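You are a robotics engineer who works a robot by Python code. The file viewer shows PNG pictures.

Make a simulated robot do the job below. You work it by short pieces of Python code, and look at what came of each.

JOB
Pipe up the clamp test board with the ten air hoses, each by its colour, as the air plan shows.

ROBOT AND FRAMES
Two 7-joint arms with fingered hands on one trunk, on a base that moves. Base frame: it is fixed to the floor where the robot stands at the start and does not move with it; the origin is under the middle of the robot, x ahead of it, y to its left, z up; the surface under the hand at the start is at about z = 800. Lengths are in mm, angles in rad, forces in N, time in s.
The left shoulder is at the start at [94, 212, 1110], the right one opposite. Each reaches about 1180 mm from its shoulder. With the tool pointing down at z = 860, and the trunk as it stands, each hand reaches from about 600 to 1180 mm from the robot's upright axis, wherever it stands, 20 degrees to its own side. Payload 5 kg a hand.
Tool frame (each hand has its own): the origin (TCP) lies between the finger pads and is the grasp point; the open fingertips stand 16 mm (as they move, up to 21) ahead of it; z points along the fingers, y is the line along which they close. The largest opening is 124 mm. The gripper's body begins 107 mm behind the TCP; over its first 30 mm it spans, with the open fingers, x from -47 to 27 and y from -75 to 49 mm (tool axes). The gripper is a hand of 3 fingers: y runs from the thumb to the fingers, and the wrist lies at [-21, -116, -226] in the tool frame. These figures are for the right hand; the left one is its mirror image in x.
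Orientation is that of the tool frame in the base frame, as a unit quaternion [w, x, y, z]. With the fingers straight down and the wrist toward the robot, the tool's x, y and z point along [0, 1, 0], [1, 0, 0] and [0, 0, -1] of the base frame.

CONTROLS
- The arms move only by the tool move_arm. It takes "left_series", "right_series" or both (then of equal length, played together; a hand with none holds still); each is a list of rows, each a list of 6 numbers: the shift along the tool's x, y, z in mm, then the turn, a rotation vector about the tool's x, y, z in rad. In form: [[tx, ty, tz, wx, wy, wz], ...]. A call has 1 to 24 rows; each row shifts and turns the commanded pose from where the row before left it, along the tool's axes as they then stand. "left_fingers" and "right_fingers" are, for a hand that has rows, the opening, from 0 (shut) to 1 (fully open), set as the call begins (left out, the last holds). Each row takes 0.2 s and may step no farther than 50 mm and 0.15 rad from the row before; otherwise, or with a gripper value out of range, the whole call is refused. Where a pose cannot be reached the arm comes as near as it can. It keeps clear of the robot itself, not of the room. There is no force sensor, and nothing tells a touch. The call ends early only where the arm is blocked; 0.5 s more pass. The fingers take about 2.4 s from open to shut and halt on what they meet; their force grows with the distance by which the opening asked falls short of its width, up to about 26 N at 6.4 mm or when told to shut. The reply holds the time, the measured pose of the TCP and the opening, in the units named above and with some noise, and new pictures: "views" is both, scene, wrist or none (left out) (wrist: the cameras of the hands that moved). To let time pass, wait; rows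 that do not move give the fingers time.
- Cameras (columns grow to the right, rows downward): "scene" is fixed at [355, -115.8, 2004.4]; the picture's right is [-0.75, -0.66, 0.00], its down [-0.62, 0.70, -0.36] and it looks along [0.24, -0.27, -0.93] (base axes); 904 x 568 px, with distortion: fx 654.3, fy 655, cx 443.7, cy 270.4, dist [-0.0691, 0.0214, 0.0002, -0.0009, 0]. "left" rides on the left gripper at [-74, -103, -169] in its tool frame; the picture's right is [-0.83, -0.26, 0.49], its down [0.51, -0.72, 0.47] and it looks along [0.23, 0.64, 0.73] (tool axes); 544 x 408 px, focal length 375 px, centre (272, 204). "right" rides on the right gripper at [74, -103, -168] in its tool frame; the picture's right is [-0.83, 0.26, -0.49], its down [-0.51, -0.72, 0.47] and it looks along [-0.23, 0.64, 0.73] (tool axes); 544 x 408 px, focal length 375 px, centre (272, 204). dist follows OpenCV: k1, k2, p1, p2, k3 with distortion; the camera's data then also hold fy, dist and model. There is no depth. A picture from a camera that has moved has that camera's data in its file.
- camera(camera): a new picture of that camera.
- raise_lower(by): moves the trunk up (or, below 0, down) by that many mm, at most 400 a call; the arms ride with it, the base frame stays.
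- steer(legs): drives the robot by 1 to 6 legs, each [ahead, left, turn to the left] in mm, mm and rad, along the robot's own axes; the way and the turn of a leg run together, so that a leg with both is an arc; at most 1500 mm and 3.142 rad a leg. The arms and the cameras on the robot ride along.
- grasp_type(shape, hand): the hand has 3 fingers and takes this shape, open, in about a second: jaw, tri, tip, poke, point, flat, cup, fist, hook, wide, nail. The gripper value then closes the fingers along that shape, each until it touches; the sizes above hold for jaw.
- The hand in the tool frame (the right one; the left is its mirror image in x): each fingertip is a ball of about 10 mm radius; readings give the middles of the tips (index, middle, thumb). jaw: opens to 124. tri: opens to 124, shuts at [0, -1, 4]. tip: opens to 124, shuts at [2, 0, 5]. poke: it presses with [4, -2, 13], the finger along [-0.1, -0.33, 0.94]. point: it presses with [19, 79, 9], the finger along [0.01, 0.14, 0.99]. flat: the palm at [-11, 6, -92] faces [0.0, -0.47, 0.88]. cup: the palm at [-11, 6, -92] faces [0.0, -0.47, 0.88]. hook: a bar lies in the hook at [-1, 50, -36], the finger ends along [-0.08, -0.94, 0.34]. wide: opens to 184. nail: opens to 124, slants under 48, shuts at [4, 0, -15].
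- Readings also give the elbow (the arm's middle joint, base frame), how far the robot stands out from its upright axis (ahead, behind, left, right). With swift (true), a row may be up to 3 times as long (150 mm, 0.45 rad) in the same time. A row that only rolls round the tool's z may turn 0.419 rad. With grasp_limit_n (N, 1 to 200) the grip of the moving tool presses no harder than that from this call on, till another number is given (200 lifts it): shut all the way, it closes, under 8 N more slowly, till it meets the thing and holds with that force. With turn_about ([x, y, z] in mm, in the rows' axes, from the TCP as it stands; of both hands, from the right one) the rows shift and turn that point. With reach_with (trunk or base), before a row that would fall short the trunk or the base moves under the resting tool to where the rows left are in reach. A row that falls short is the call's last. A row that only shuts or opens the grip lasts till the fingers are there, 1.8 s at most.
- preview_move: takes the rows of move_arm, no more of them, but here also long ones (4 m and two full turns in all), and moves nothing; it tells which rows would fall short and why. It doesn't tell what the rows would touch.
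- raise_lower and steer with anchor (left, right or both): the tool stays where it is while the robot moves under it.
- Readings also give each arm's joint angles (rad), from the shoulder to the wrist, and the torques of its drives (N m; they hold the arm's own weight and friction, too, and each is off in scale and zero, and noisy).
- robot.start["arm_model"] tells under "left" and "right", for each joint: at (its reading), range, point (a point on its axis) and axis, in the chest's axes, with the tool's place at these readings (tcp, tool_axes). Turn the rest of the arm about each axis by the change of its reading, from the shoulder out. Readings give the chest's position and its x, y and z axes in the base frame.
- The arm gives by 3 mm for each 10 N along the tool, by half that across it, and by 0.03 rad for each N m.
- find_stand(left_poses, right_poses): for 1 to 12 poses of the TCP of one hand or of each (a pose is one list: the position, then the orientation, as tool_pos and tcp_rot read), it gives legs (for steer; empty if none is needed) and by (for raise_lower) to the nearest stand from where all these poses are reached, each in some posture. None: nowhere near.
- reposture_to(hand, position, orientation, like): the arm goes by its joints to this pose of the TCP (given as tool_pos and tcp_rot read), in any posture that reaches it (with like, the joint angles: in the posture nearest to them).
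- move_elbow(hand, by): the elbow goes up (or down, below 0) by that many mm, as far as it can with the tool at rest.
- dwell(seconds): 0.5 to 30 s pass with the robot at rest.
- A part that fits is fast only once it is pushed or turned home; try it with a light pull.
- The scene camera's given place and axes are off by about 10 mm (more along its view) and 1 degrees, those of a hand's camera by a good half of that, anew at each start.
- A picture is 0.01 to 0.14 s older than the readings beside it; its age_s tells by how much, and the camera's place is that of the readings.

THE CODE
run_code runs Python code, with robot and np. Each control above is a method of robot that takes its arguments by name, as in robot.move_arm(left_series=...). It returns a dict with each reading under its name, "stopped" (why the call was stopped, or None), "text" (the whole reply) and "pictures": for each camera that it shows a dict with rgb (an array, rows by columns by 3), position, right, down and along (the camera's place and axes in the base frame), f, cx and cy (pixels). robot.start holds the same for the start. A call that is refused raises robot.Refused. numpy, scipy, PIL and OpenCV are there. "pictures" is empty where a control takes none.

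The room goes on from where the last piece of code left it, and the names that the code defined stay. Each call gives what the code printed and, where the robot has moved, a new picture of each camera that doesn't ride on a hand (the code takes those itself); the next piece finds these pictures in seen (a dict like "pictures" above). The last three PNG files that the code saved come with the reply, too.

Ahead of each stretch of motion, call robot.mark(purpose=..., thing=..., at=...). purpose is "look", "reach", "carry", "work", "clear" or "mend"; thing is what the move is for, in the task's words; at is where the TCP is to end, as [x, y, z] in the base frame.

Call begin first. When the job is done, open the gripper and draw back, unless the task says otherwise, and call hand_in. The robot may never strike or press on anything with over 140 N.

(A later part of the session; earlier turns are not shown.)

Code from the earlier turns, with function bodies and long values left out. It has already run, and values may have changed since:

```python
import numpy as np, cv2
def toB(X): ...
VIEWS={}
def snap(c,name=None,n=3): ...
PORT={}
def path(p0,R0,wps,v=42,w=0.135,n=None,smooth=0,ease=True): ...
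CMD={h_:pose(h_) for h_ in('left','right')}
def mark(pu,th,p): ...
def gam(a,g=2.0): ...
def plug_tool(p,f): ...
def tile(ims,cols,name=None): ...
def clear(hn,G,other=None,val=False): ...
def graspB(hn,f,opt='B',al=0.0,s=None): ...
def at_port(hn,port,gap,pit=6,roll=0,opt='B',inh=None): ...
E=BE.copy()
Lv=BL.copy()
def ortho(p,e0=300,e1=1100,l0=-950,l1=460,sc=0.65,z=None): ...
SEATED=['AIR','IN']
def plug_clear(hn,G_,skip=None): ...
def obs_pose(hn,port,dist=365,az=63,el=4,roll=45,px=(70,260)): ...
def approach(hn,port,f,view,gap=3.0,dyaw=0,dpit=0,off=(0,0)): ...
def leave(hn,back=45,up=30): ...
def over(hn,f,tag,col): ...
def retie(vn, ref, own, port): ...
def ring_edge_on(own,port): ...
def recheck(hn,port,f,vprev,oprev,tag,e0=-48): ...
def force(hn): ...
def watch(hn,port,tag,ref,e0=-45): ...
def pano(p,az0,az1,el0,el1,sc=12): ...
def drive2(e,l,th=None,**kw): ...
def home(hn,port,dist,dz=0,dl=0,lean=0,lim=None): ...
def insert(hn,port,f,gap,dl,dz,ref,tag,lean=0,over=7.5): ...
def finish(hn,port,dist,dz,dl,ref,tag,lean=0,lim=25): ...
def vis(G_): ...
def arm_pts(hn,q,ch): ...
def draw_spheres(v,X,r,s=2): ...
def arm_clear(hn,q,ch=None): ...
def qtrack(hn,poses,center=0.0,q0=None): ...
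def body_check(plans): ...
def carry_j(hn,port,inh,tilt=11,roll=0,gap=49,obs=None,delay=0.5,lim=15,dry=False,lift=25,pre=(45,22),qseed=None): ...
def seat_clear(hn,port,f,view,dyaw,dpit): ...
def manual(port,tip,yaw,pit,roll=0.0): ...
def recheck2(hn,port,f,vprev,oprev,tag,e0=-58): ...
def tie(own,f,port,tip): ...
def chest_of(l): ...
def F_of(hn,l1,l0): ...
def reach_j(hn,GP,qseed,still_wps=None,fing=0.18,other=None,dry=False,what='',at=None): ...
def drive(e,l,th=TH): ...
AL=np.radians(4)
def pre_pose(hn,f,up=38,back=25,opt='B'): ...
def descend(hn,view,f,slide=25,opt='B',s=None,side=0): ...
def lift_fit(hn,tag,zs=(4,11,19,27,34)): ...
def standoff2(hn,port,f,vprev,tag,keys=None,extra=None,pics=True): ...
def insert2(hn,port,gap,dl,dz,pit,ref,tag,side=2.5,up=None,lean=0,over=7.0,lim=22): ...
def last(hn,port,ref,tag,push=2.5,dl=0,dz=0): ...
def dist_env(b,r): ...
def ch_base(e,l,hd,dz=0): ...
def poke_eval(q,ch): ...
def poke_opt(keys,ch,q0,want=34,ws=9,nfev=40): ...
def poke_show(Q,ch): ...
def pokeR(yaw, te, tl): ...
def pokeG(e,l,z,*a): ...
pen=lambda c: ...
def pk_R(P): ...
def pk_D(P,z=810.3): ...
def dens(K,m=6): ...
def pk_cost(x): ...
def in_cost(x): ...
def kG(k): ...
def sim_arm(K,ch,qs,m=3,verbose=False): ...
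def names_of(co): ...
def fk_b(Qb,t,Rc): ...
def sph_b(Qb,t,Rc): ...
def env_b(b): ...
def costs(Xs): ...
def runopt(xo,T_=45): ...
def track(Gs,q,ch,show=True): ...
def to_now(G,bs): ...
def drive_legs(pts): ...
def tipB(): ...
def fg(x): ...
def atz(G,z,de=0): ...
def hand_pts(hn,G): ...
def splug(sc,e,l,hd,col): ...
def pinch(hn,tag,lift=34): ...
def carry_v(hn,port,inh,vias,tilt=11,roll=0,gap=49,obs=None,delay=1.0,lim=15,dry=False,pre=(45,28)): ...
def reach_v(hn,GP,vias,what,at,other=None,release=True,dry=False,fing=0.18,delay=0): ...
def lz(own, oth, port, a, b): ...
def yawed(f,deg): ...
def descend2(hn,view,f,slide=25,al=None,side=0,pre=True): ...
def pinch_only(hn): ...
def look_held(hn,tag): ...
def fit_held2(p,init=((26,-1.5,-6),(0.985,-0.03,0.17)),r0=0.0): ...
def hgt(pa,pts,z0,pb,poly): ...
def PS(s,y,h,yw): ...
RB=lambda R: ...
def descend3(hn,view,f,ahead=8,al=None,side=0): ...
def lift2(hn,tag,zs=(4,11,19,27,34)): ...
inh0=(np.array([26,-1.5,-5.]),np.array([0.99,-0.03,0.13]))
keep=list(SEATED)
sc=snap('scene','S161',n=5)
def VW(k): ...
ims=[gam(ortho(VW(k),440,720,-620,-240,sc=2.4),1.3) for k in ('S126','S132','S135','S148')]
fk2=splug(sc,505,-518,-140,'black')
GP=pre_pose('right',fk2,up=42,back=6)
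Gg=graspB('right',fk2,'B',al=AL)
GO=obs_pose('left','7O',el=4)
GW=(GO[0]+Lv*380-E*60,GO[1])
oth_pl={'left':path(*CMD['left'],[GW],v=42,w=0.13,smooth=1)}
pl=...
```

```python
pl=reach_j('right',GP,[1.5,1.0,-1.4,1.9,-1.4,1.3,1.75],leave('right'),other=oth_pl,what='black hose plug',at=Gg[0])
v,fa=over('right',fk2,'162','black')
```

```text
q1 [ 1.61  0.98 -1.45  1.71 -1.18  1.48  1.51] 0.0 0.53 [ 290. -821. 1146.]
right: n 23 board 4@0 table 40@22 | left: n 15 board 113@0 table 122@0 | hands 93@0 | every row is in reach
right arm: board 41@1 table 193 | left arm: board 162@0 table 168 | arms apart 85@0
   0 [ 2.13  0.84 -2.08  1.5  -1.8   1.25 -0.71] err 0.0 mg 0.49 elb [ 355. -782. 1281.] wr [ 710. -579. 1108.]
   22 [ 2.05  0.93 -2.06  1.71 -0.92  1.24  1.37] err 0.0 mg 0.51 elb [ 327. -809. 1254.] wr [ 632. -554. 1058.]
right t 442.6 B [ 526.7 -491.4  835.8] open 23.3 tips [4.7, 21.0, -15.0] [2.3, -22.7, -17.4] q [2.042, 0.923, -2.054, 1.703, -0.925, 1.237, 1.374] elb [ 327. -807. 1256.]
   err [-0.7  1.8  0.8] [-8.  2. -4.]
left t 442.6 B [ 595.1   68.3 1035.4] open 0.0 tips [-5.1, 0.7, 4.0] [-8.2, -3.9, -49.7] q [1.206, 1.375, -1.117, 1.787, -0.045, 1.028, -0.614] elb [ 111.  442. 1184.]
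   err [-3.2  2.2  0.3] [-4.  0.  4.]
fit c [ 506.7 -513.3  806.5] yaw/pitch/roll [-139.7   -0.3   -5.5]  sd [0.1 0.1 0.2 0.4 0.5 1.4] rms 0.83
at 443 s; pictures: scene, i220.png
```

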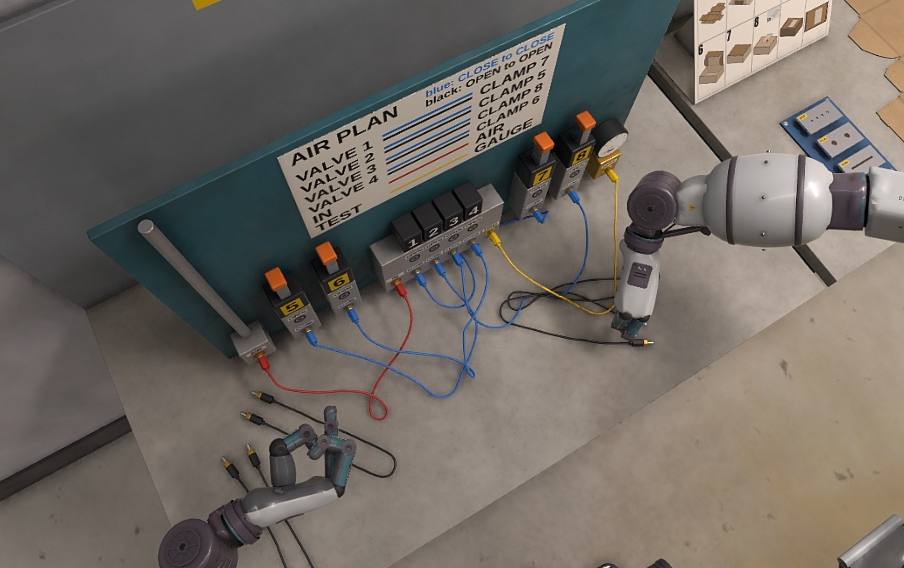

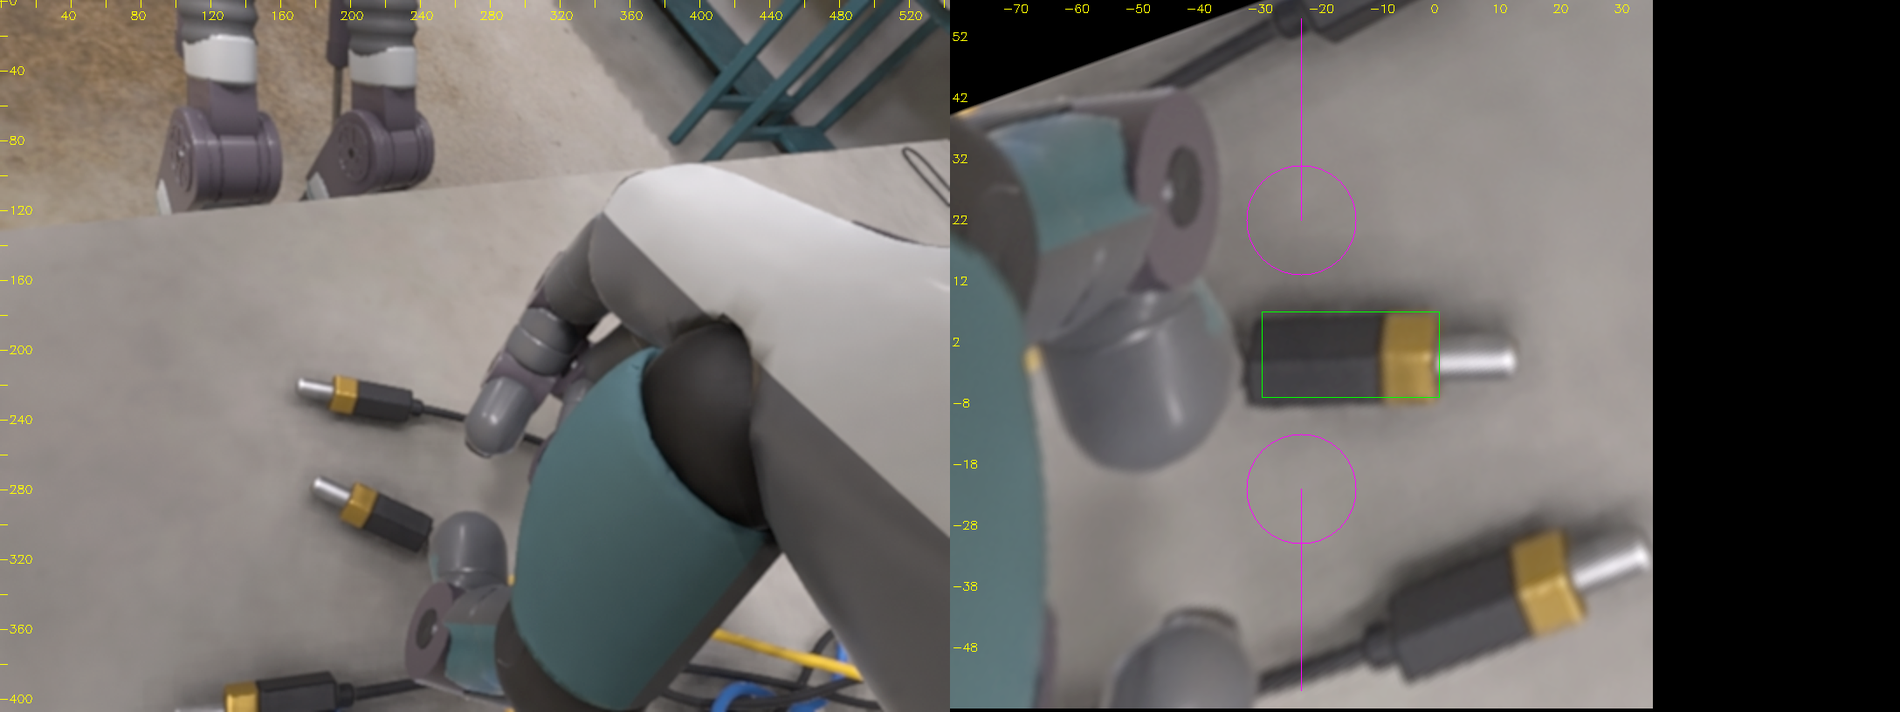

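```python
if descend('right',v,fa,slide=0):
    if pinch_only('right'):
        mark('carry','black hose plug to CLAMP 7 OPEN',PORT['7O']-E*20);v,fh=lift2('right','163');inh=plug_tool(v,fh)
    else: v,fh=look_held('right','163')
```

```text
right t 443.7 B [ 524.8 -498.4  795.5] open 23.3 tips [4.7, 21.0, -15.0] [2.3, -22.7, -17.4] q [2.005, 0.92, -2.08, 1.679, -0.927, 1.176, 1.339] elb [ 328. -806. 1239.]
   err [0.2 0.2 2.3] [-4. -4.  1.]
  down z 795.7 dz -0.24
right t 446.4 B [ 524.8 -498.8  795.7] open 8.4 tips [5.8, 11.7, -14.8] [3.4, -16.4, -16.7] q [2.005, 0.92, -2.08, 1.679, -0.927, 1.176, 1.339] elb [ 328. -806. 1239.]
   err [ 0.2 -0.1  2.5] [-4. -4.  1.]
  tips apart 28.1
right t 448.3 B [ 524.3 -497.8  828.2] open 4.4 tips [6.4, 12.5, -14.4] [3.0, -14.9, -15.3] q [2.039, 0.939, -2.07, 1.705, -0.918, 1.211, 1.363] elb [ 322. -811. 1258.]
   err [-0.3  0.9  1. ] [-4. -4. -1.]
fit c [ 507.4 -517.   835.2] yaw/pitch/roll [-140.1   -4.9   -5.8]  sd [0.1 0.3 0.5 0.6 1.  1.3] rms 0.95
  tool: c [26.2 -2.7 -5.2] d [0.99 0.01 0.15] | index [-15.4   6.1 -20.8] thumb [ 12.    6.5 -24.6]
at 448 s; pictures: scene, i221.png
```

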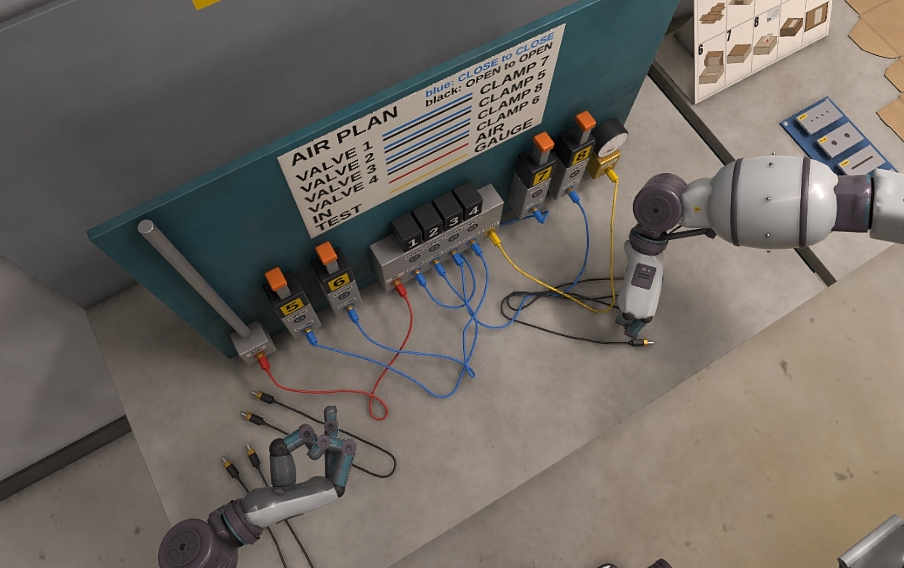

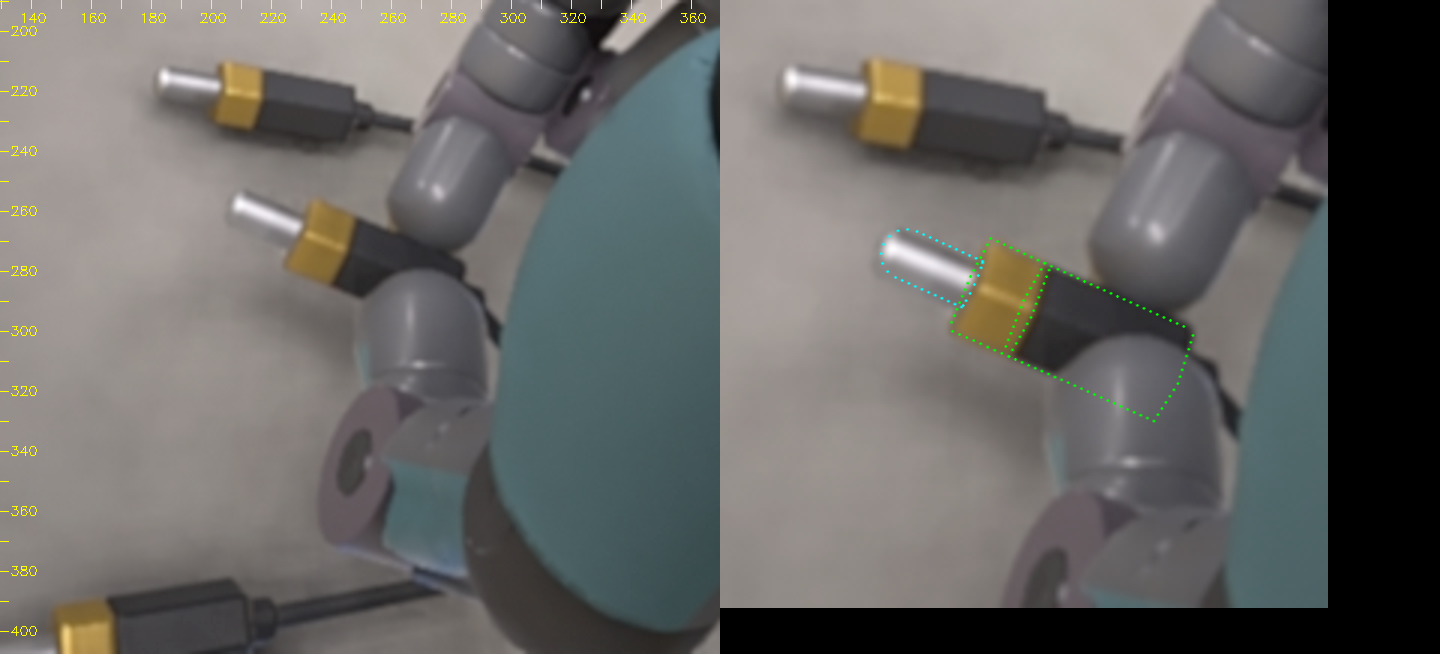

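```python
vias=[(485,-455,848,0.12),(478,-370,862,0.35),(525,-315,915,0.6),(600,-350,985,0.88)]
r=carry_v('right','7O',inh,vias,tilt=12,roll=-15,obs=GO,delay=14,dry=True)
```

```text
plug pitch 3.4 | seated board 10.3(#2,box12) table 126(#0) (np.float64(46.6), '7C', 0) cam e 796.3
right: n 20 board 59@19 table 40@0 | left: n 26 board 117@25 table 141@0 | hands 70@25 | every row is in reach
right arm: board 102@23 table 194 | left arm: board 167@25 table 176 | arms apart 69@25
[193.6, 189.4, 179.6, 164.3, 135.6, 106.2, 80.9, 60.1]
   0 [ 2.05  0.93 -2.07  1.76 -0.95  1.22  1.35] err 0.0 mg 0.49 elb [ 326. -808. 1259.] wr [ 615. -538. 1060.]
   19 [ 2.25  0.66 -2.12  1.76 -1.81  1.4  -0.37] err 0.0 mg 0.44 elb [ 403. -714. 1340.] wr [ 645. -388. 1162.]
at 448 s; pictures: scene
```

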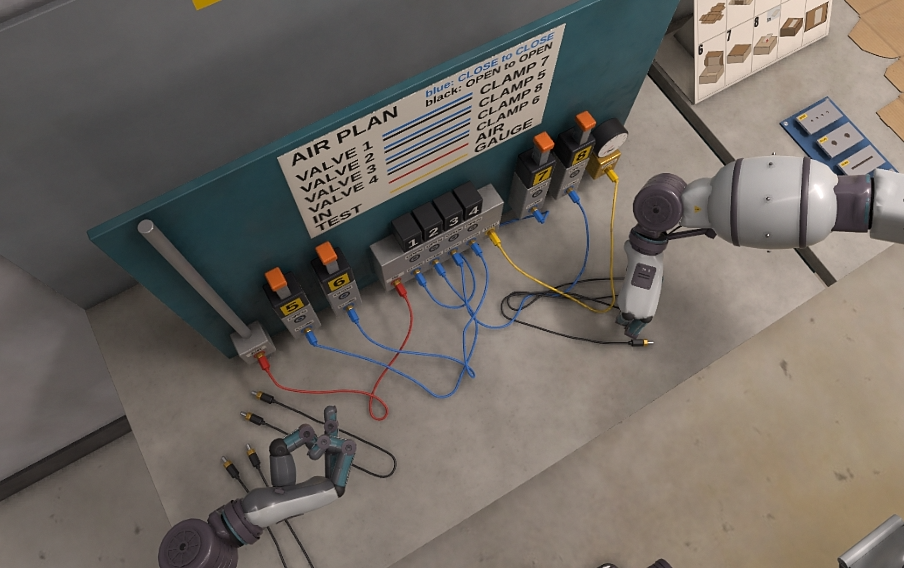

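```python
def standoff3(hn,port,f,vprev,tag):
    own,oth,f2=standoff2(hn,port,f,vprev,tag)
    for p_ in (own,oth): p_.setdefault('dv',np.zeros(6))
    return own,oth,f2
r=carry_v('right','7O',inh,vias,tilt=12,roll=-15,obs=GO,delay=12)
own,oth,f2=standoff3('right','7O',fh,v,'164')
```

```text
plug pitch 3.4 | seated board 10.3(#2,box12) table 126(#0) (np.float64(46.6), '7C', 0) cam e 796.3
right: n 20 board 59@19 table 40@0 | left: n 24 board 117@23 table 141@0 | hands 70@23 | every row is in reach
right arm: board 102@23 table 194 | left arm: board 167@23 table 176 | arms apart 69@23
[193.6, 189.4, 179.6, 164.3, 135.6, 106.2, 80.9, 60.1]
   0 [ 2.05  0.93 -2.07  1.76 -0.95  1.22  1.35] err 0.0 mg 0.49 elb [ 326. -808. 1259.] wr [ 615. -538. 1060.]
   19 [ 2.25  0.66 -2.12  1.76 -1.81  1.4  -0.37] err 0.0 mg 0.44 elb [ 403. -714. 1340.] wr [ 645. -388. 1162.]
right t 454.2 B [ 714.6 -442.2  922. ] open 4.2 tips [6.4, 12.5, -14.4] [3.0, -14.9, -15.3] q [2.26, 0.66, -2.124, 1.765, -1.808, 1.407, -0.372] elb [ 403. -715. 1339.]
   err [-1.   0.4 -1.6] [-5. -1. -3.]
left t 454.2 B [ 659.5 -314.8 1036.4] open 0.0 tips [-5.1, 0.7, 4.0] [-8.2, -3.9, -49.7] q [1.478, 0.785, -1.349, 1.88, -0.307, 0.354, -0.377] elb [ 330.  292. 1082.]
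   err [ 1.3 -0.8  1.3] [-4.  0.  4.]
R164 7O [-2.5  1.8] 0.37; 8O [-2.1  1.1] 0.33
R164 ['7O', '8O'] dv [-0.4 -1.1 -0.  -0.8  0.9 -1.5] res 0.07
L164 7O [-0.1 -0.8] 0.46
L164 ['7O'] dv [ 0.2  0.1  0.2 -0.6 -0.1  0.7] res 0.02
fit c [ 739.  -443.   934.8] yaw/pitch/roll [ 1.6  5.7 11. ]  sd [0.1 0.1 0.1 0.2 0.3 0.7] rms 1.03
  tip rel. port [-37.5  -0.6   0.6] r0 11.0
  tool: c [27.2 -2.3 -5.9] d [ 0.99 -0.03  0.12] | index [-15.2   2.2 -22.1] thumb [ 11.2   9.6 -24.8]
at 454 s; pictures: scene, i222.png, i223.png, i224.png
```

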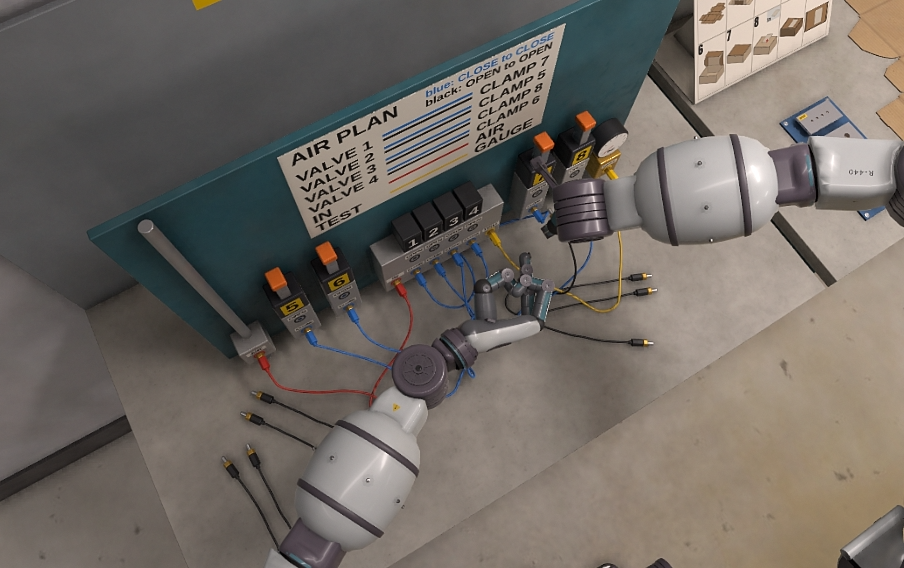

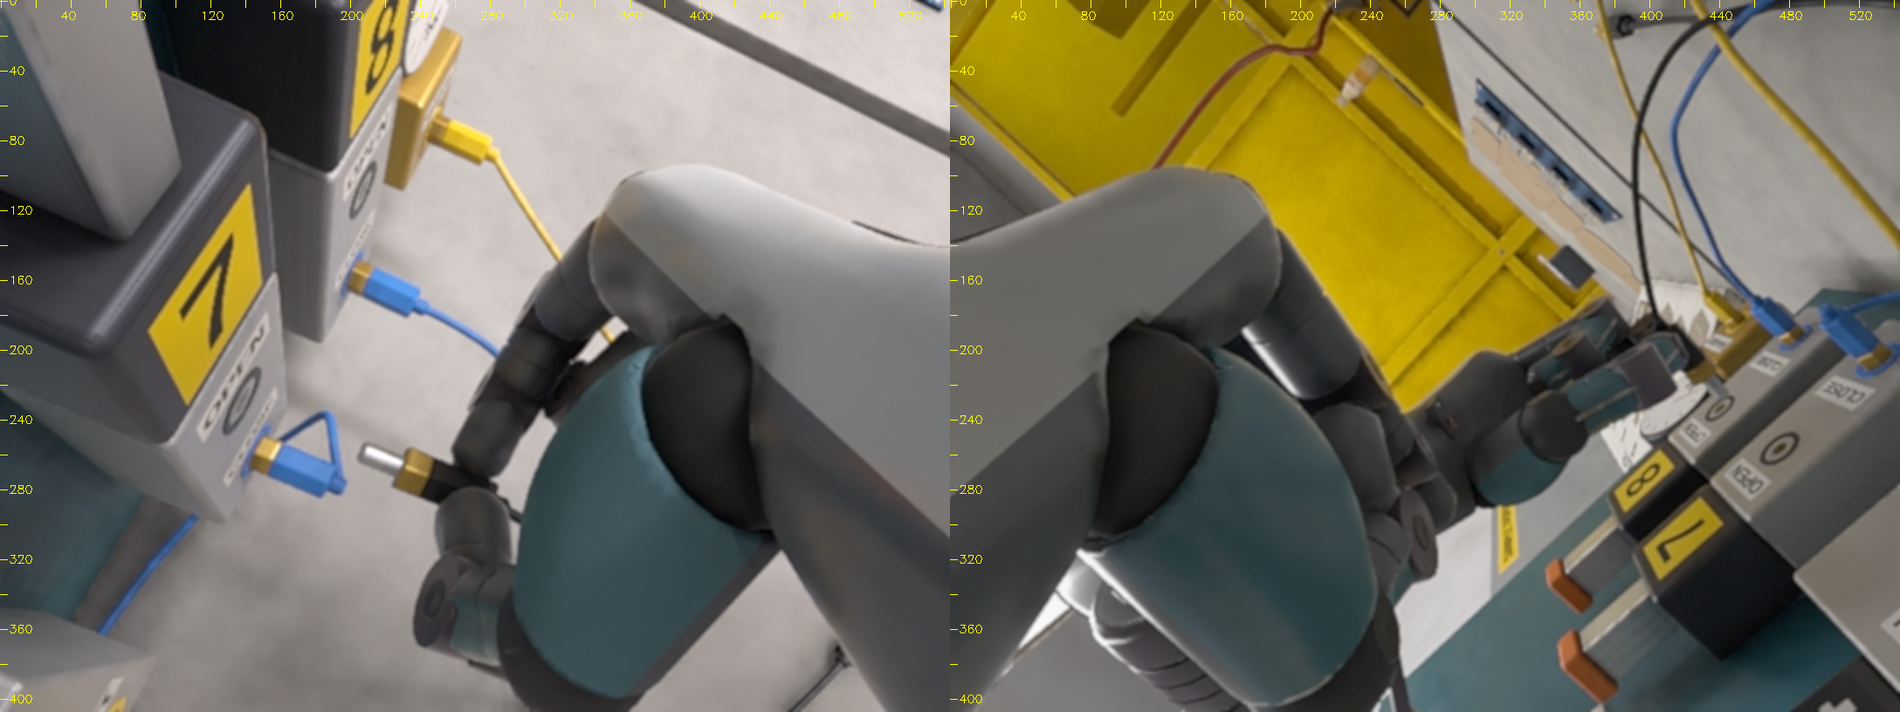

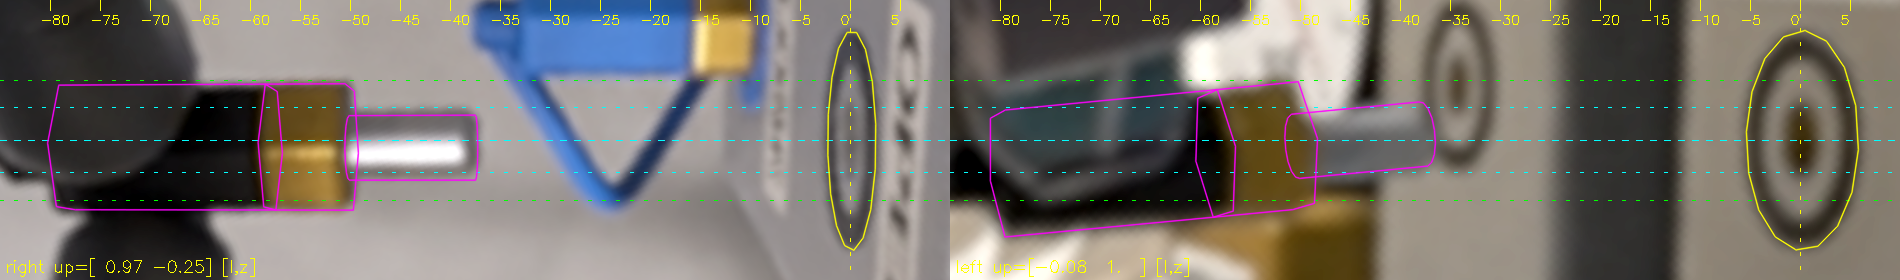

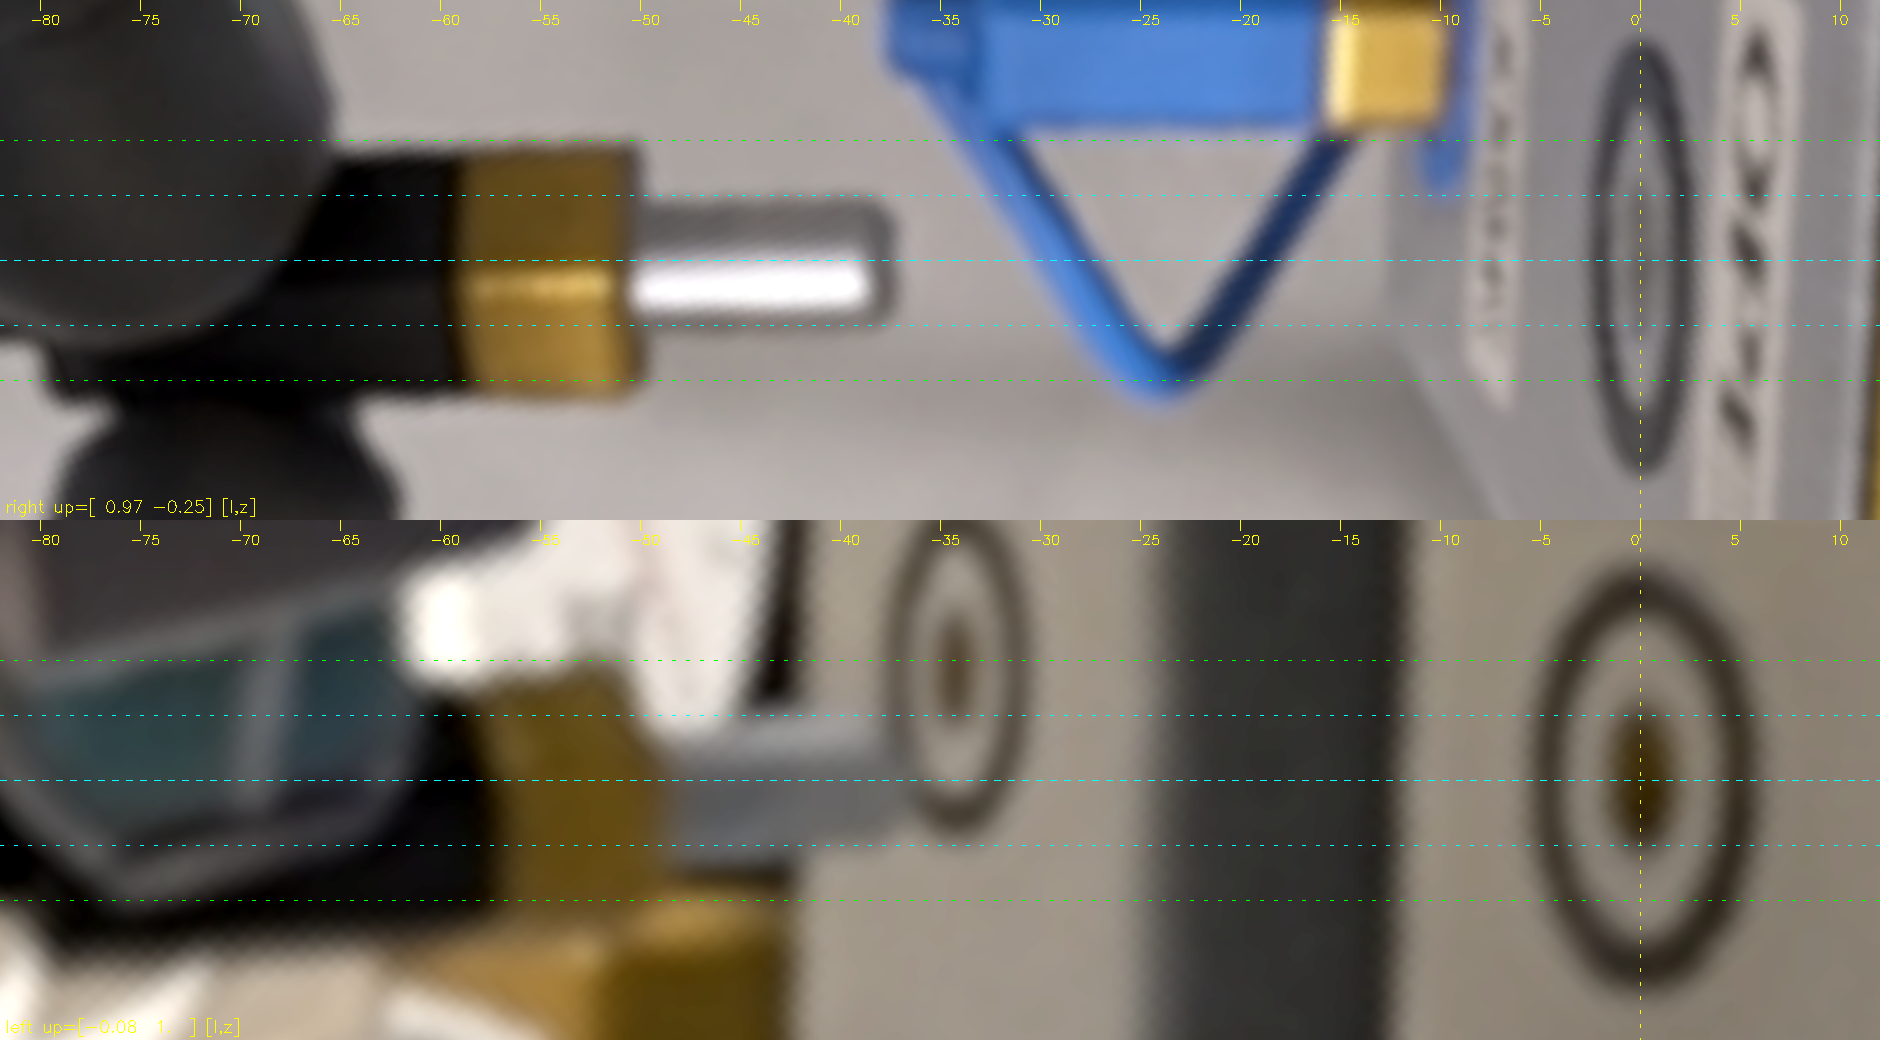

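```python
l_,z_=lz(own,oth,'7O',-0.15,0.45)
f2=manual('7O',(-37.3,l_,z_),2.0,5.7,f2[2])
seat_clear('right','7O',f2,own,-3.2,-2.6)
approach('right','7O',f2,own,gap=5.5,dyaw=-3.2,dpit=-2.6,off=(0,-0.6))
own2,oth2,fb=recheck2('right','7O',f2,own,oth,'165');oth2['mate']=own2
```

```text
l,z [-0.04  0.45]
seated: board 7.2(#19,box0) table 125(#0) (np.float64(45.9), '7C', 0) cam e 806.8
right t 455.3 B [ 747.4 -440.   924.9] open 4.1 tips [6.4, 12.5, -14.4] [3.0, -14.9, -15.3] q [2.262, 0.6, -2.114, 1.625, -1.707, 1.428, -0.431] elb [ 419. -689. 1336.]
   err [0.6 0.4 0.6] [-3.  5. -4.]
  by readings [-2.8 -0.   2. ]
  watcher shift [-0.82 -0.2 ] 1567 hand de,dz [ 1.15 -0.21] corr 0.4
  ring edge-on e,y,contrast [ 1.8  -3.5   0.26]
at 455 s; pictures: scene, i225.png
```

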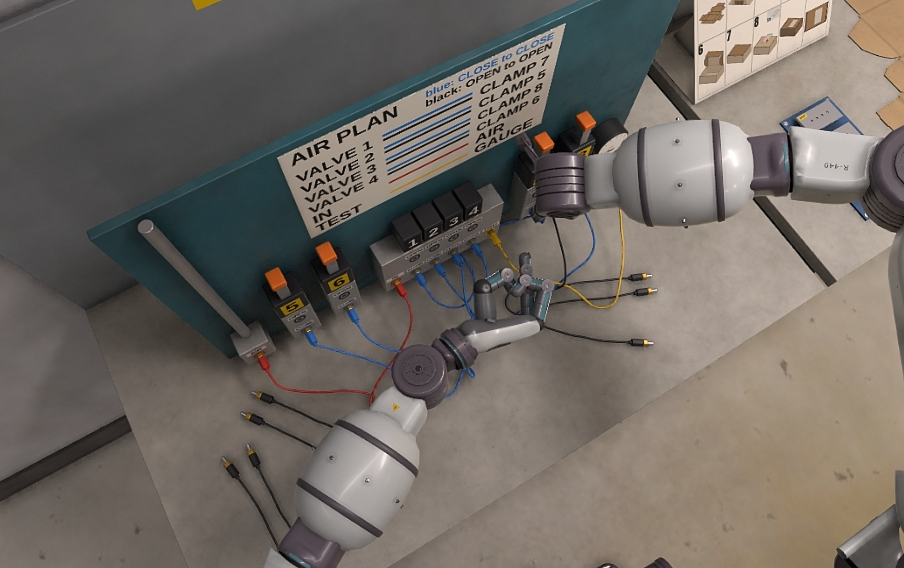

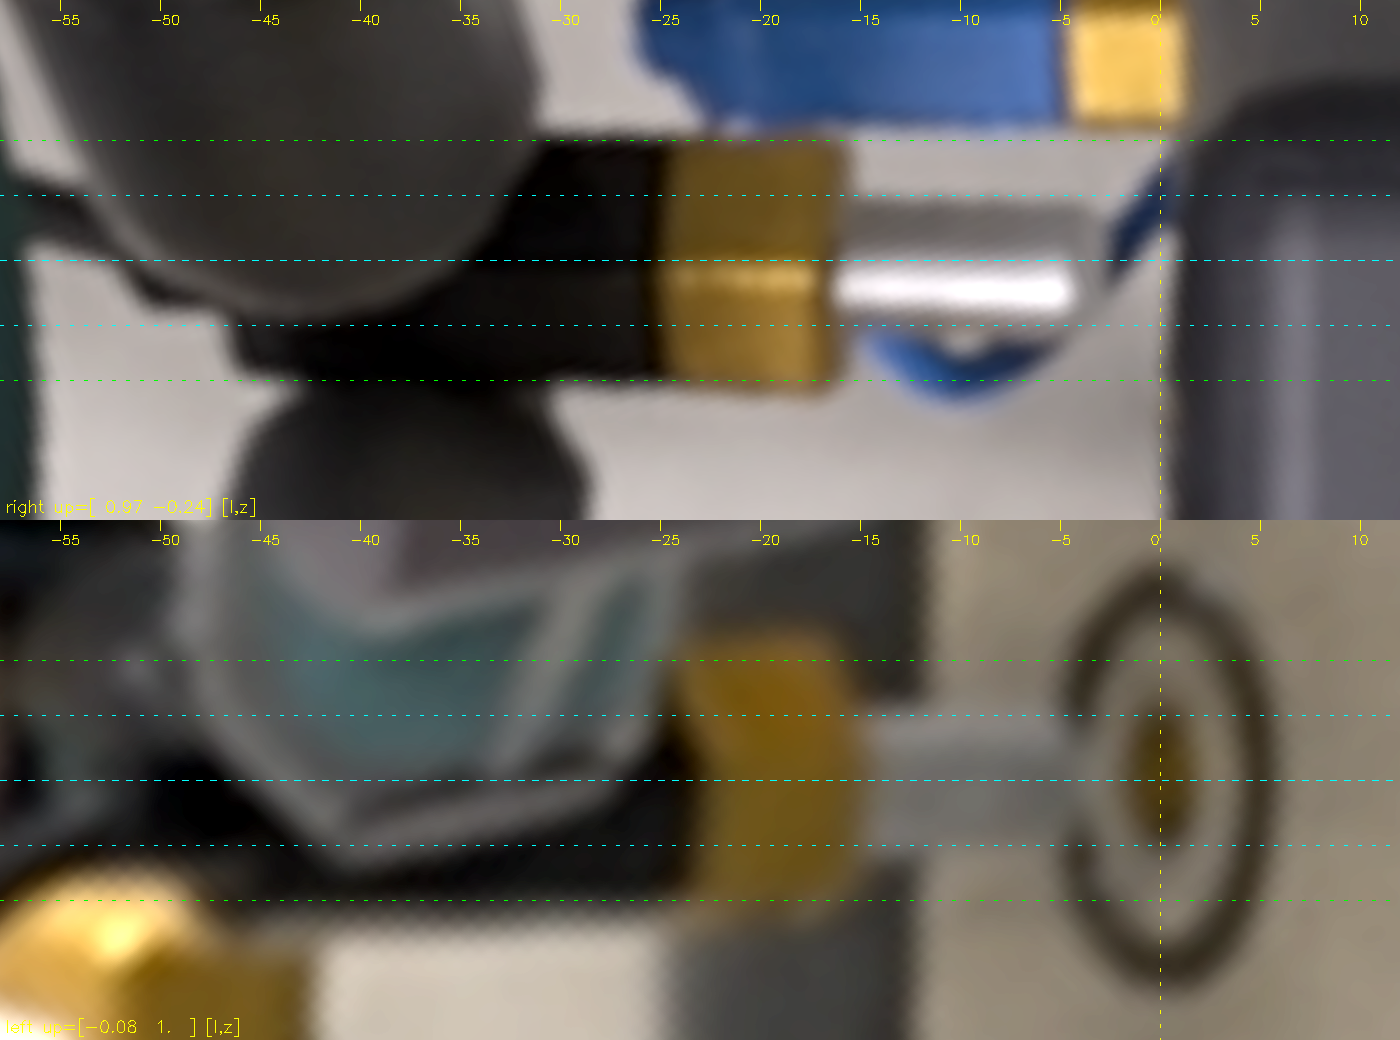

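```python
insert2('right','7O',3.1,0.4,-0.4,2.2,oth2,'166',side=1.8,over=9.0)
```

```text
right t 456.6 B [ 754.4 -439.8  924.8] open 3.5 tips [6.4, 12.5, -14.4] [2.0, -15.0, -16.1] q [2.257, 0.59, -2.11, 1.599, -1.707, 1.426, -0.445] elb [ 420. -685. 1337.]
   err [-1.  -0.5  0.6] [-2.  1. -4.]
hand pushes with [1.4 1.4 2. ] res [ 0.2  0.6 -0.2  1.  -0.2 -0.2  0.3] | full [6.  3.2 1.2] [-0.48  1.08 -0.38]
right t 458.2 B [ 768.5 -440.1  926.6] open 2.7 tips [5.7, 12.0, -13.2] [-0.7, -14.0, -16.7] q [2.244, 0.571, -2.101, 1.548, -1.7, 1.426, -0.468] elb [ 429. -679. 1329.]
   err [-4.1 -2.   1.7] [ -2.   0. -10.]
hand pushes with [9.2 4.5 0.1] res [-0.7 -0.2  0.7  0.3 -0.2  0.3  0.4] | full [9.2 3.4 0.4] [0.34 0.02 0.1 ]
  camera e 812.7
at 458 s; pictures: scene, i226.png
```

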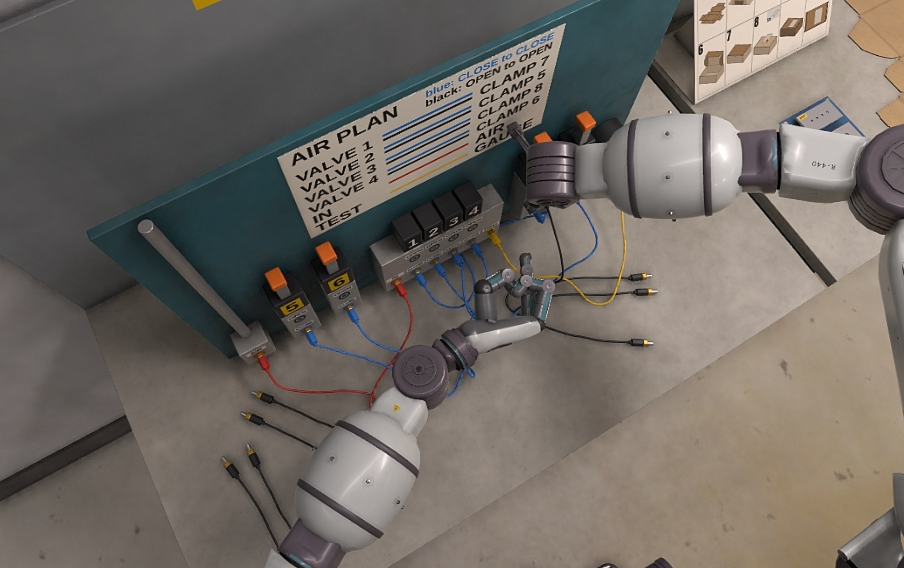

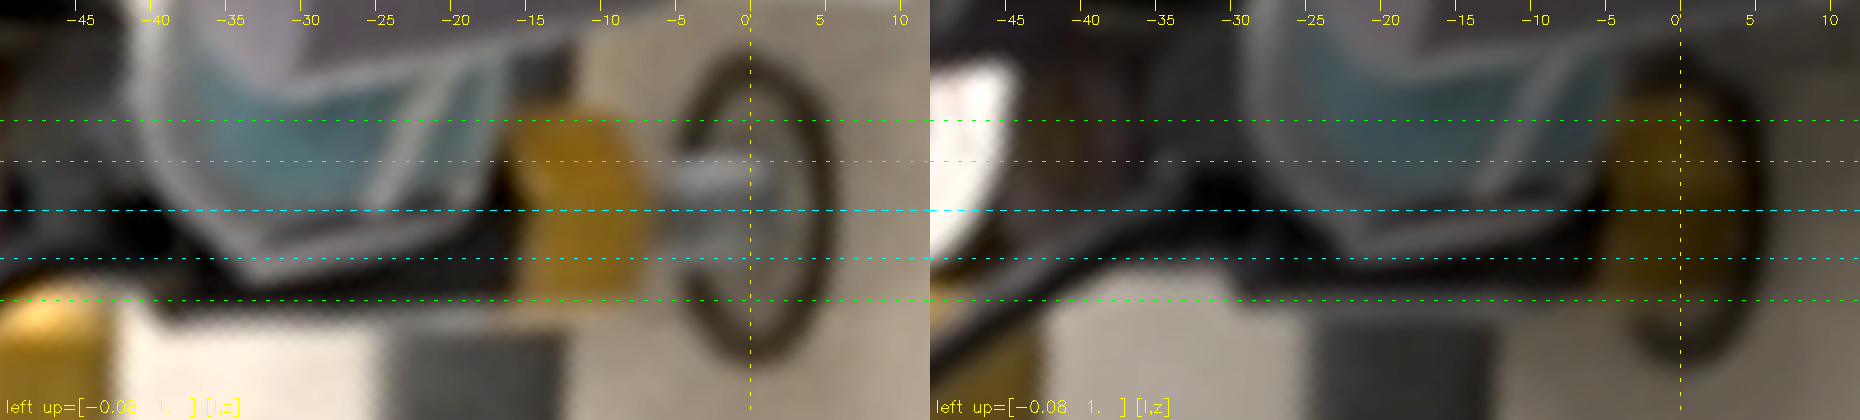

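```python
last('right','7O',oth2,'167',push=2.2,dl=-0.5)
```

```text
right t 458.7 B [ 770.7 -440.2  926.3] open 3.1 tips [6.1, 12.3, -13.3] [-1.5, -13.2, -16.7] q [2.244, 0.569, -2.101, 1.546, -1.7, 1.426, -0.471] elb [ 427. -678. 1326.]
   err [-4.2 -1.5  1.4] [-2. -0. -6.]
hand pushes with [15.4  3.9  0.7] res [-0.5 -0.3  0.3  1.8 -0.4  0.3  1.4] | full [20.6  3.3  0.7] [ 0.22  1.31 -0.19]
right t 459.6 B [ 767.3 -438.9  926.5] open 3.2 tips [6.1, 12.3, -13.3] [0.6, -13.8, -16.9] q [2.248, 0.578, -2.1, 1.566, -1.705, 1.428, -0.461] elb [ 429. -682. 1328.]
   err [ 3.4 -0.3  1.6] [ 0. -2. -6.]
hand pushes with [-7.6  3.9  0.5] res [-0.1  0.2 -0.1  1.8 -0.3  0.   1.2] | full [-1.2  4.7 -0. ] [-0.19  1.54 -0.36]
at 460 s; pictures: scene, i227.png
```

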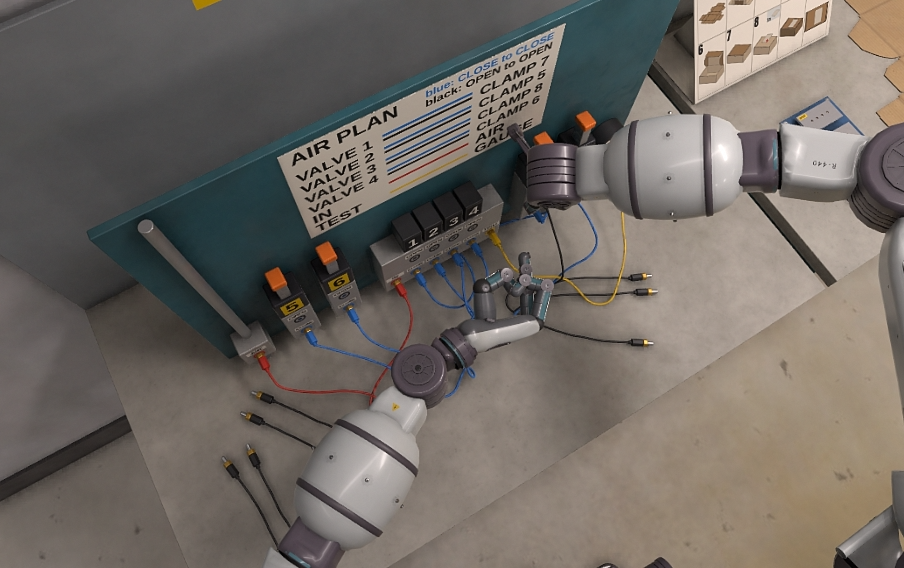

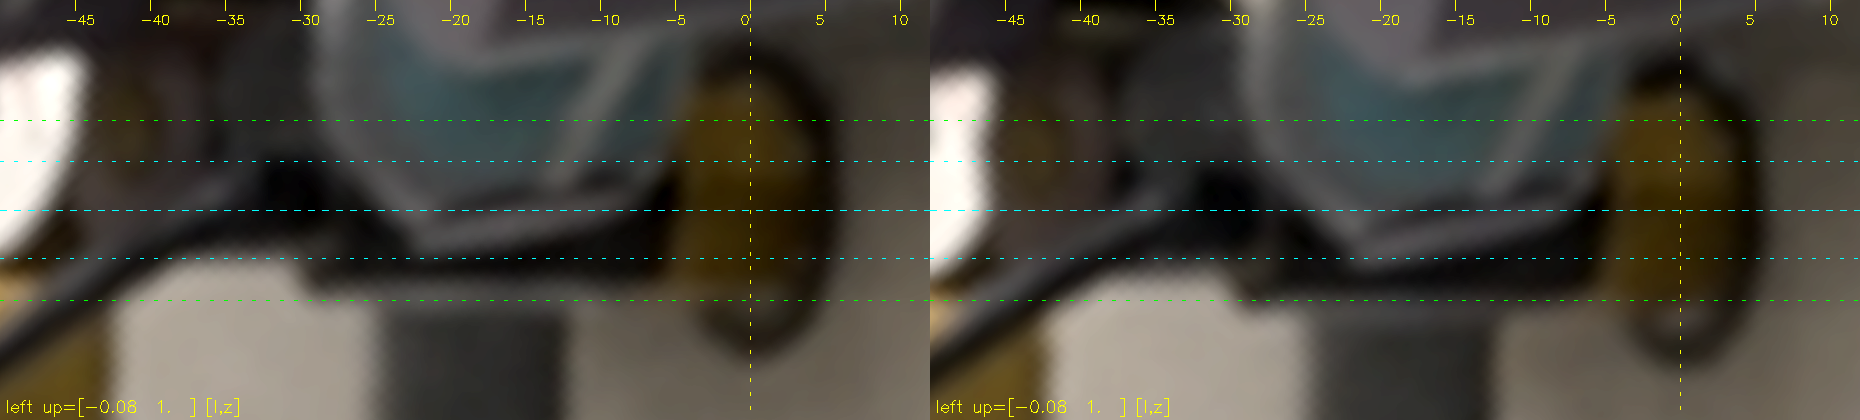

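```python
SEATED.append('7O')
sc=snap('scene','S167',n=5)
fk1=splug(sc,466,-506,-120,'black')
GP=pre_pose('right',fk1,up=42,back=6);Gg=graspB('right',fk1,'B',al=AL)
GO=obs_pose('left','1O',el=4)
oth_pl={'left':path(*CMD['left'],[GO],v=36,w=0.13,smooth=1)}
pl=reach_j('right',GP,[1.9,0.95,-1.9,1.8,-1.1,1.3,1.2],leave('right'),other=oth_pl,dry=True,what='black hose plug',at=Gg[0])
print([toB(g_[0]).round().tolist() for g_ in pl['right'][::3]])
tile([gam(ortho(sc,400,860,-700,-200,sc=2.2),1.2)],1)
```

```text
fit c [ 466.  -502.6  806.4] yaw/pitch/roll [-119.3   -0.     2. ]  sd [0.2 0.2 0.1 0.4 0.3 1.9] rms 0.96
q1 [ 1.85  0.95 -1.76  1.83 -1.13  1.47  1.32] 0.0 0.54 [ 316. -812. 1194.]
right: n 21 board 4@0 table 40@20 | left: n 9 board 115@5 table 141@0 | hands 94@0 | every row is in reach
right arm: board 57@1 table 194 | left arm: board 163@4 table 178 | arms apart 90@0
   0 [ 2.25  0.58 -2.1   1.57 -1.71  1.42 -0.46] err 0.0 mg 0.46 elb [ 426. -680. 1330.] wr [ 710. -381. 1166.]
   20 [ 2.13  0.88 -2.15  1.83 -0.97  1.3   1.22] err 0.0 mg 0.42 elb [ 344. -793. 1270.] wr [ 600. -499. 1058.]
[[766.0, -439.0, 925.0], [756.0, -444.0, 946.0], [688.0, -444.0, 977.0], [634.0, -445.0, 994.0], [585.0, -453.0, 984.0], [543.0, -463.0, 944.0], [502.0, -471.0, 875.0]]
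at 460 s; pictures: scene, i228.png
```

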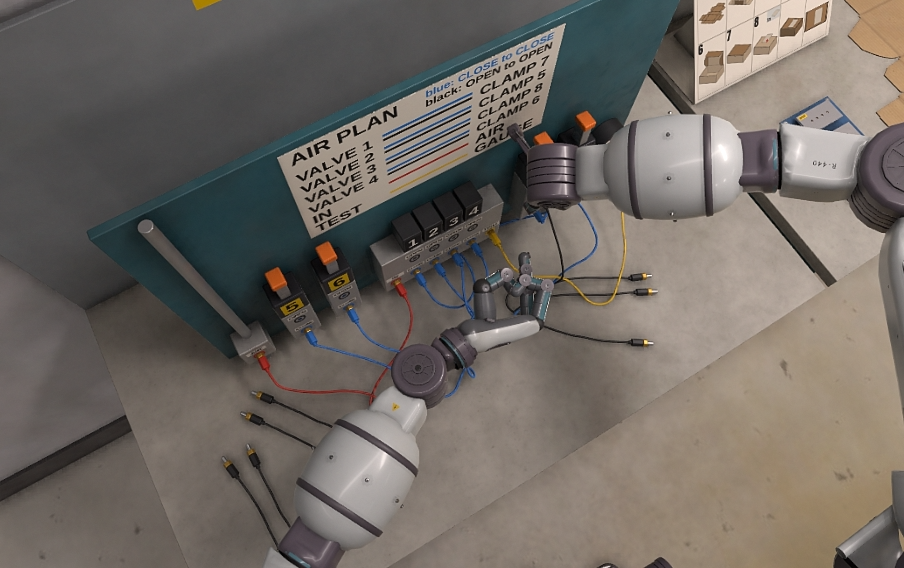

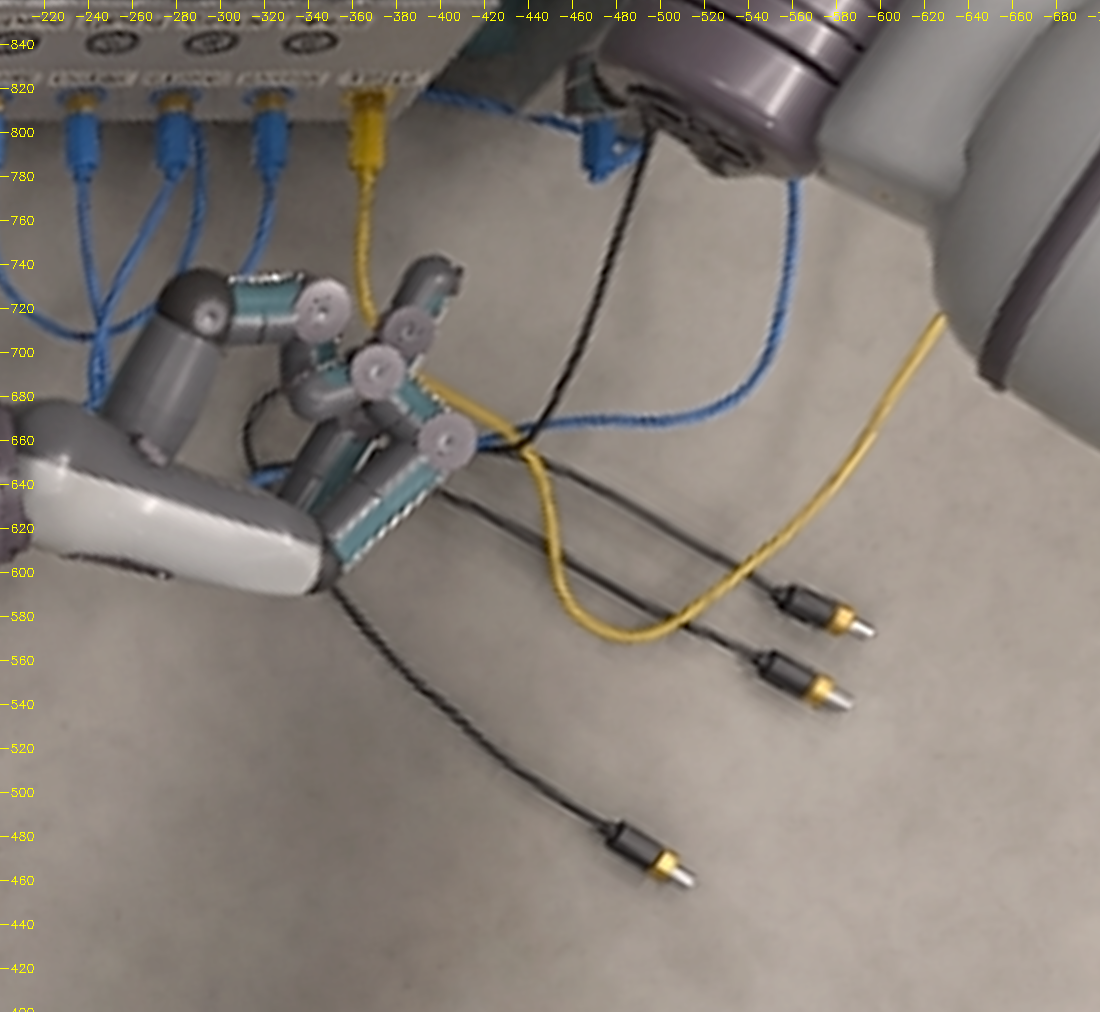

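```python
pl=reach_j('right',GP,[1.9,0.95,-1.9,1.8,-1.1,1.3,1.2],leave('right'),other=oth_pl,what='black hose plug',at=Gg[0])
v,fa=over('right',fk1,'168','black')
sc=snap('scene','S168',n=5);tile([gam(ortho(sc,400,860,-700,-120,sc=2.4),1.2)],1)
```

```text
q1 [ 1.85  0.95 -1.76  1.83 -1.13  1.47  1.32] 0.0 0.54 [ 316. -812. 1194.]
right: n 21 board 4@0 table 40@20 | left: n 9 board 115@5 table 141@0 | hands 94@0 | every row is in reach
right arm: board 57@1 table 194 | left arm: board 163@4 table 178 | arms apart 90@0
   0 [ 2.25  0.58 -2.1   1.57 -1.71  1.42 -0.46] err 0.0 mg 0.46 elb [ 426. -680. 1330.] wr [ 710. -381. 1166.]
   20 [ 2.13  0.88 -2.15  1.83 -0.97  1.3   1.22] err 0.0 mg 0.42 elb [ 344. -793. 1270.] wr [ 600. -499. 1058.]
right t 464.3 B [ 481.9 -474.3  833.7] open 23.5 tips [5.1, 22.7, -13.8] [3.1, -22.5, -16.5] q [2.143, 0.873, -2.159, 1.827, -0.962, 1.293, 1.222] elb [ 345. -792. 1273.]
   err [ 0.9  0.7 -1.3] [ 2. -0. -3.]
left t 464.3 B [ 657.3  -51.7 1037.7] open 0.0 tips [-5.1, 0.7, 4.0] [-8.2, -3.9, -49.7] q [1.36, 1.169, -1.173, 1.803, -0.155, 0.819, -0.48] elb [ 197.  406. 1127.]
   err [-0.9  1.9  2.6] [-2.  1.  6.]
fit c [ 467.2 -500.6  806.4] yaw/pitch/roll [-119.6   -0.1   -0.3]  sd [0.1 0.1 0.2 0.4 0.5 1. ] rms 0.8
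at 464 s; pictures: scene, i229.png, i230.png
```

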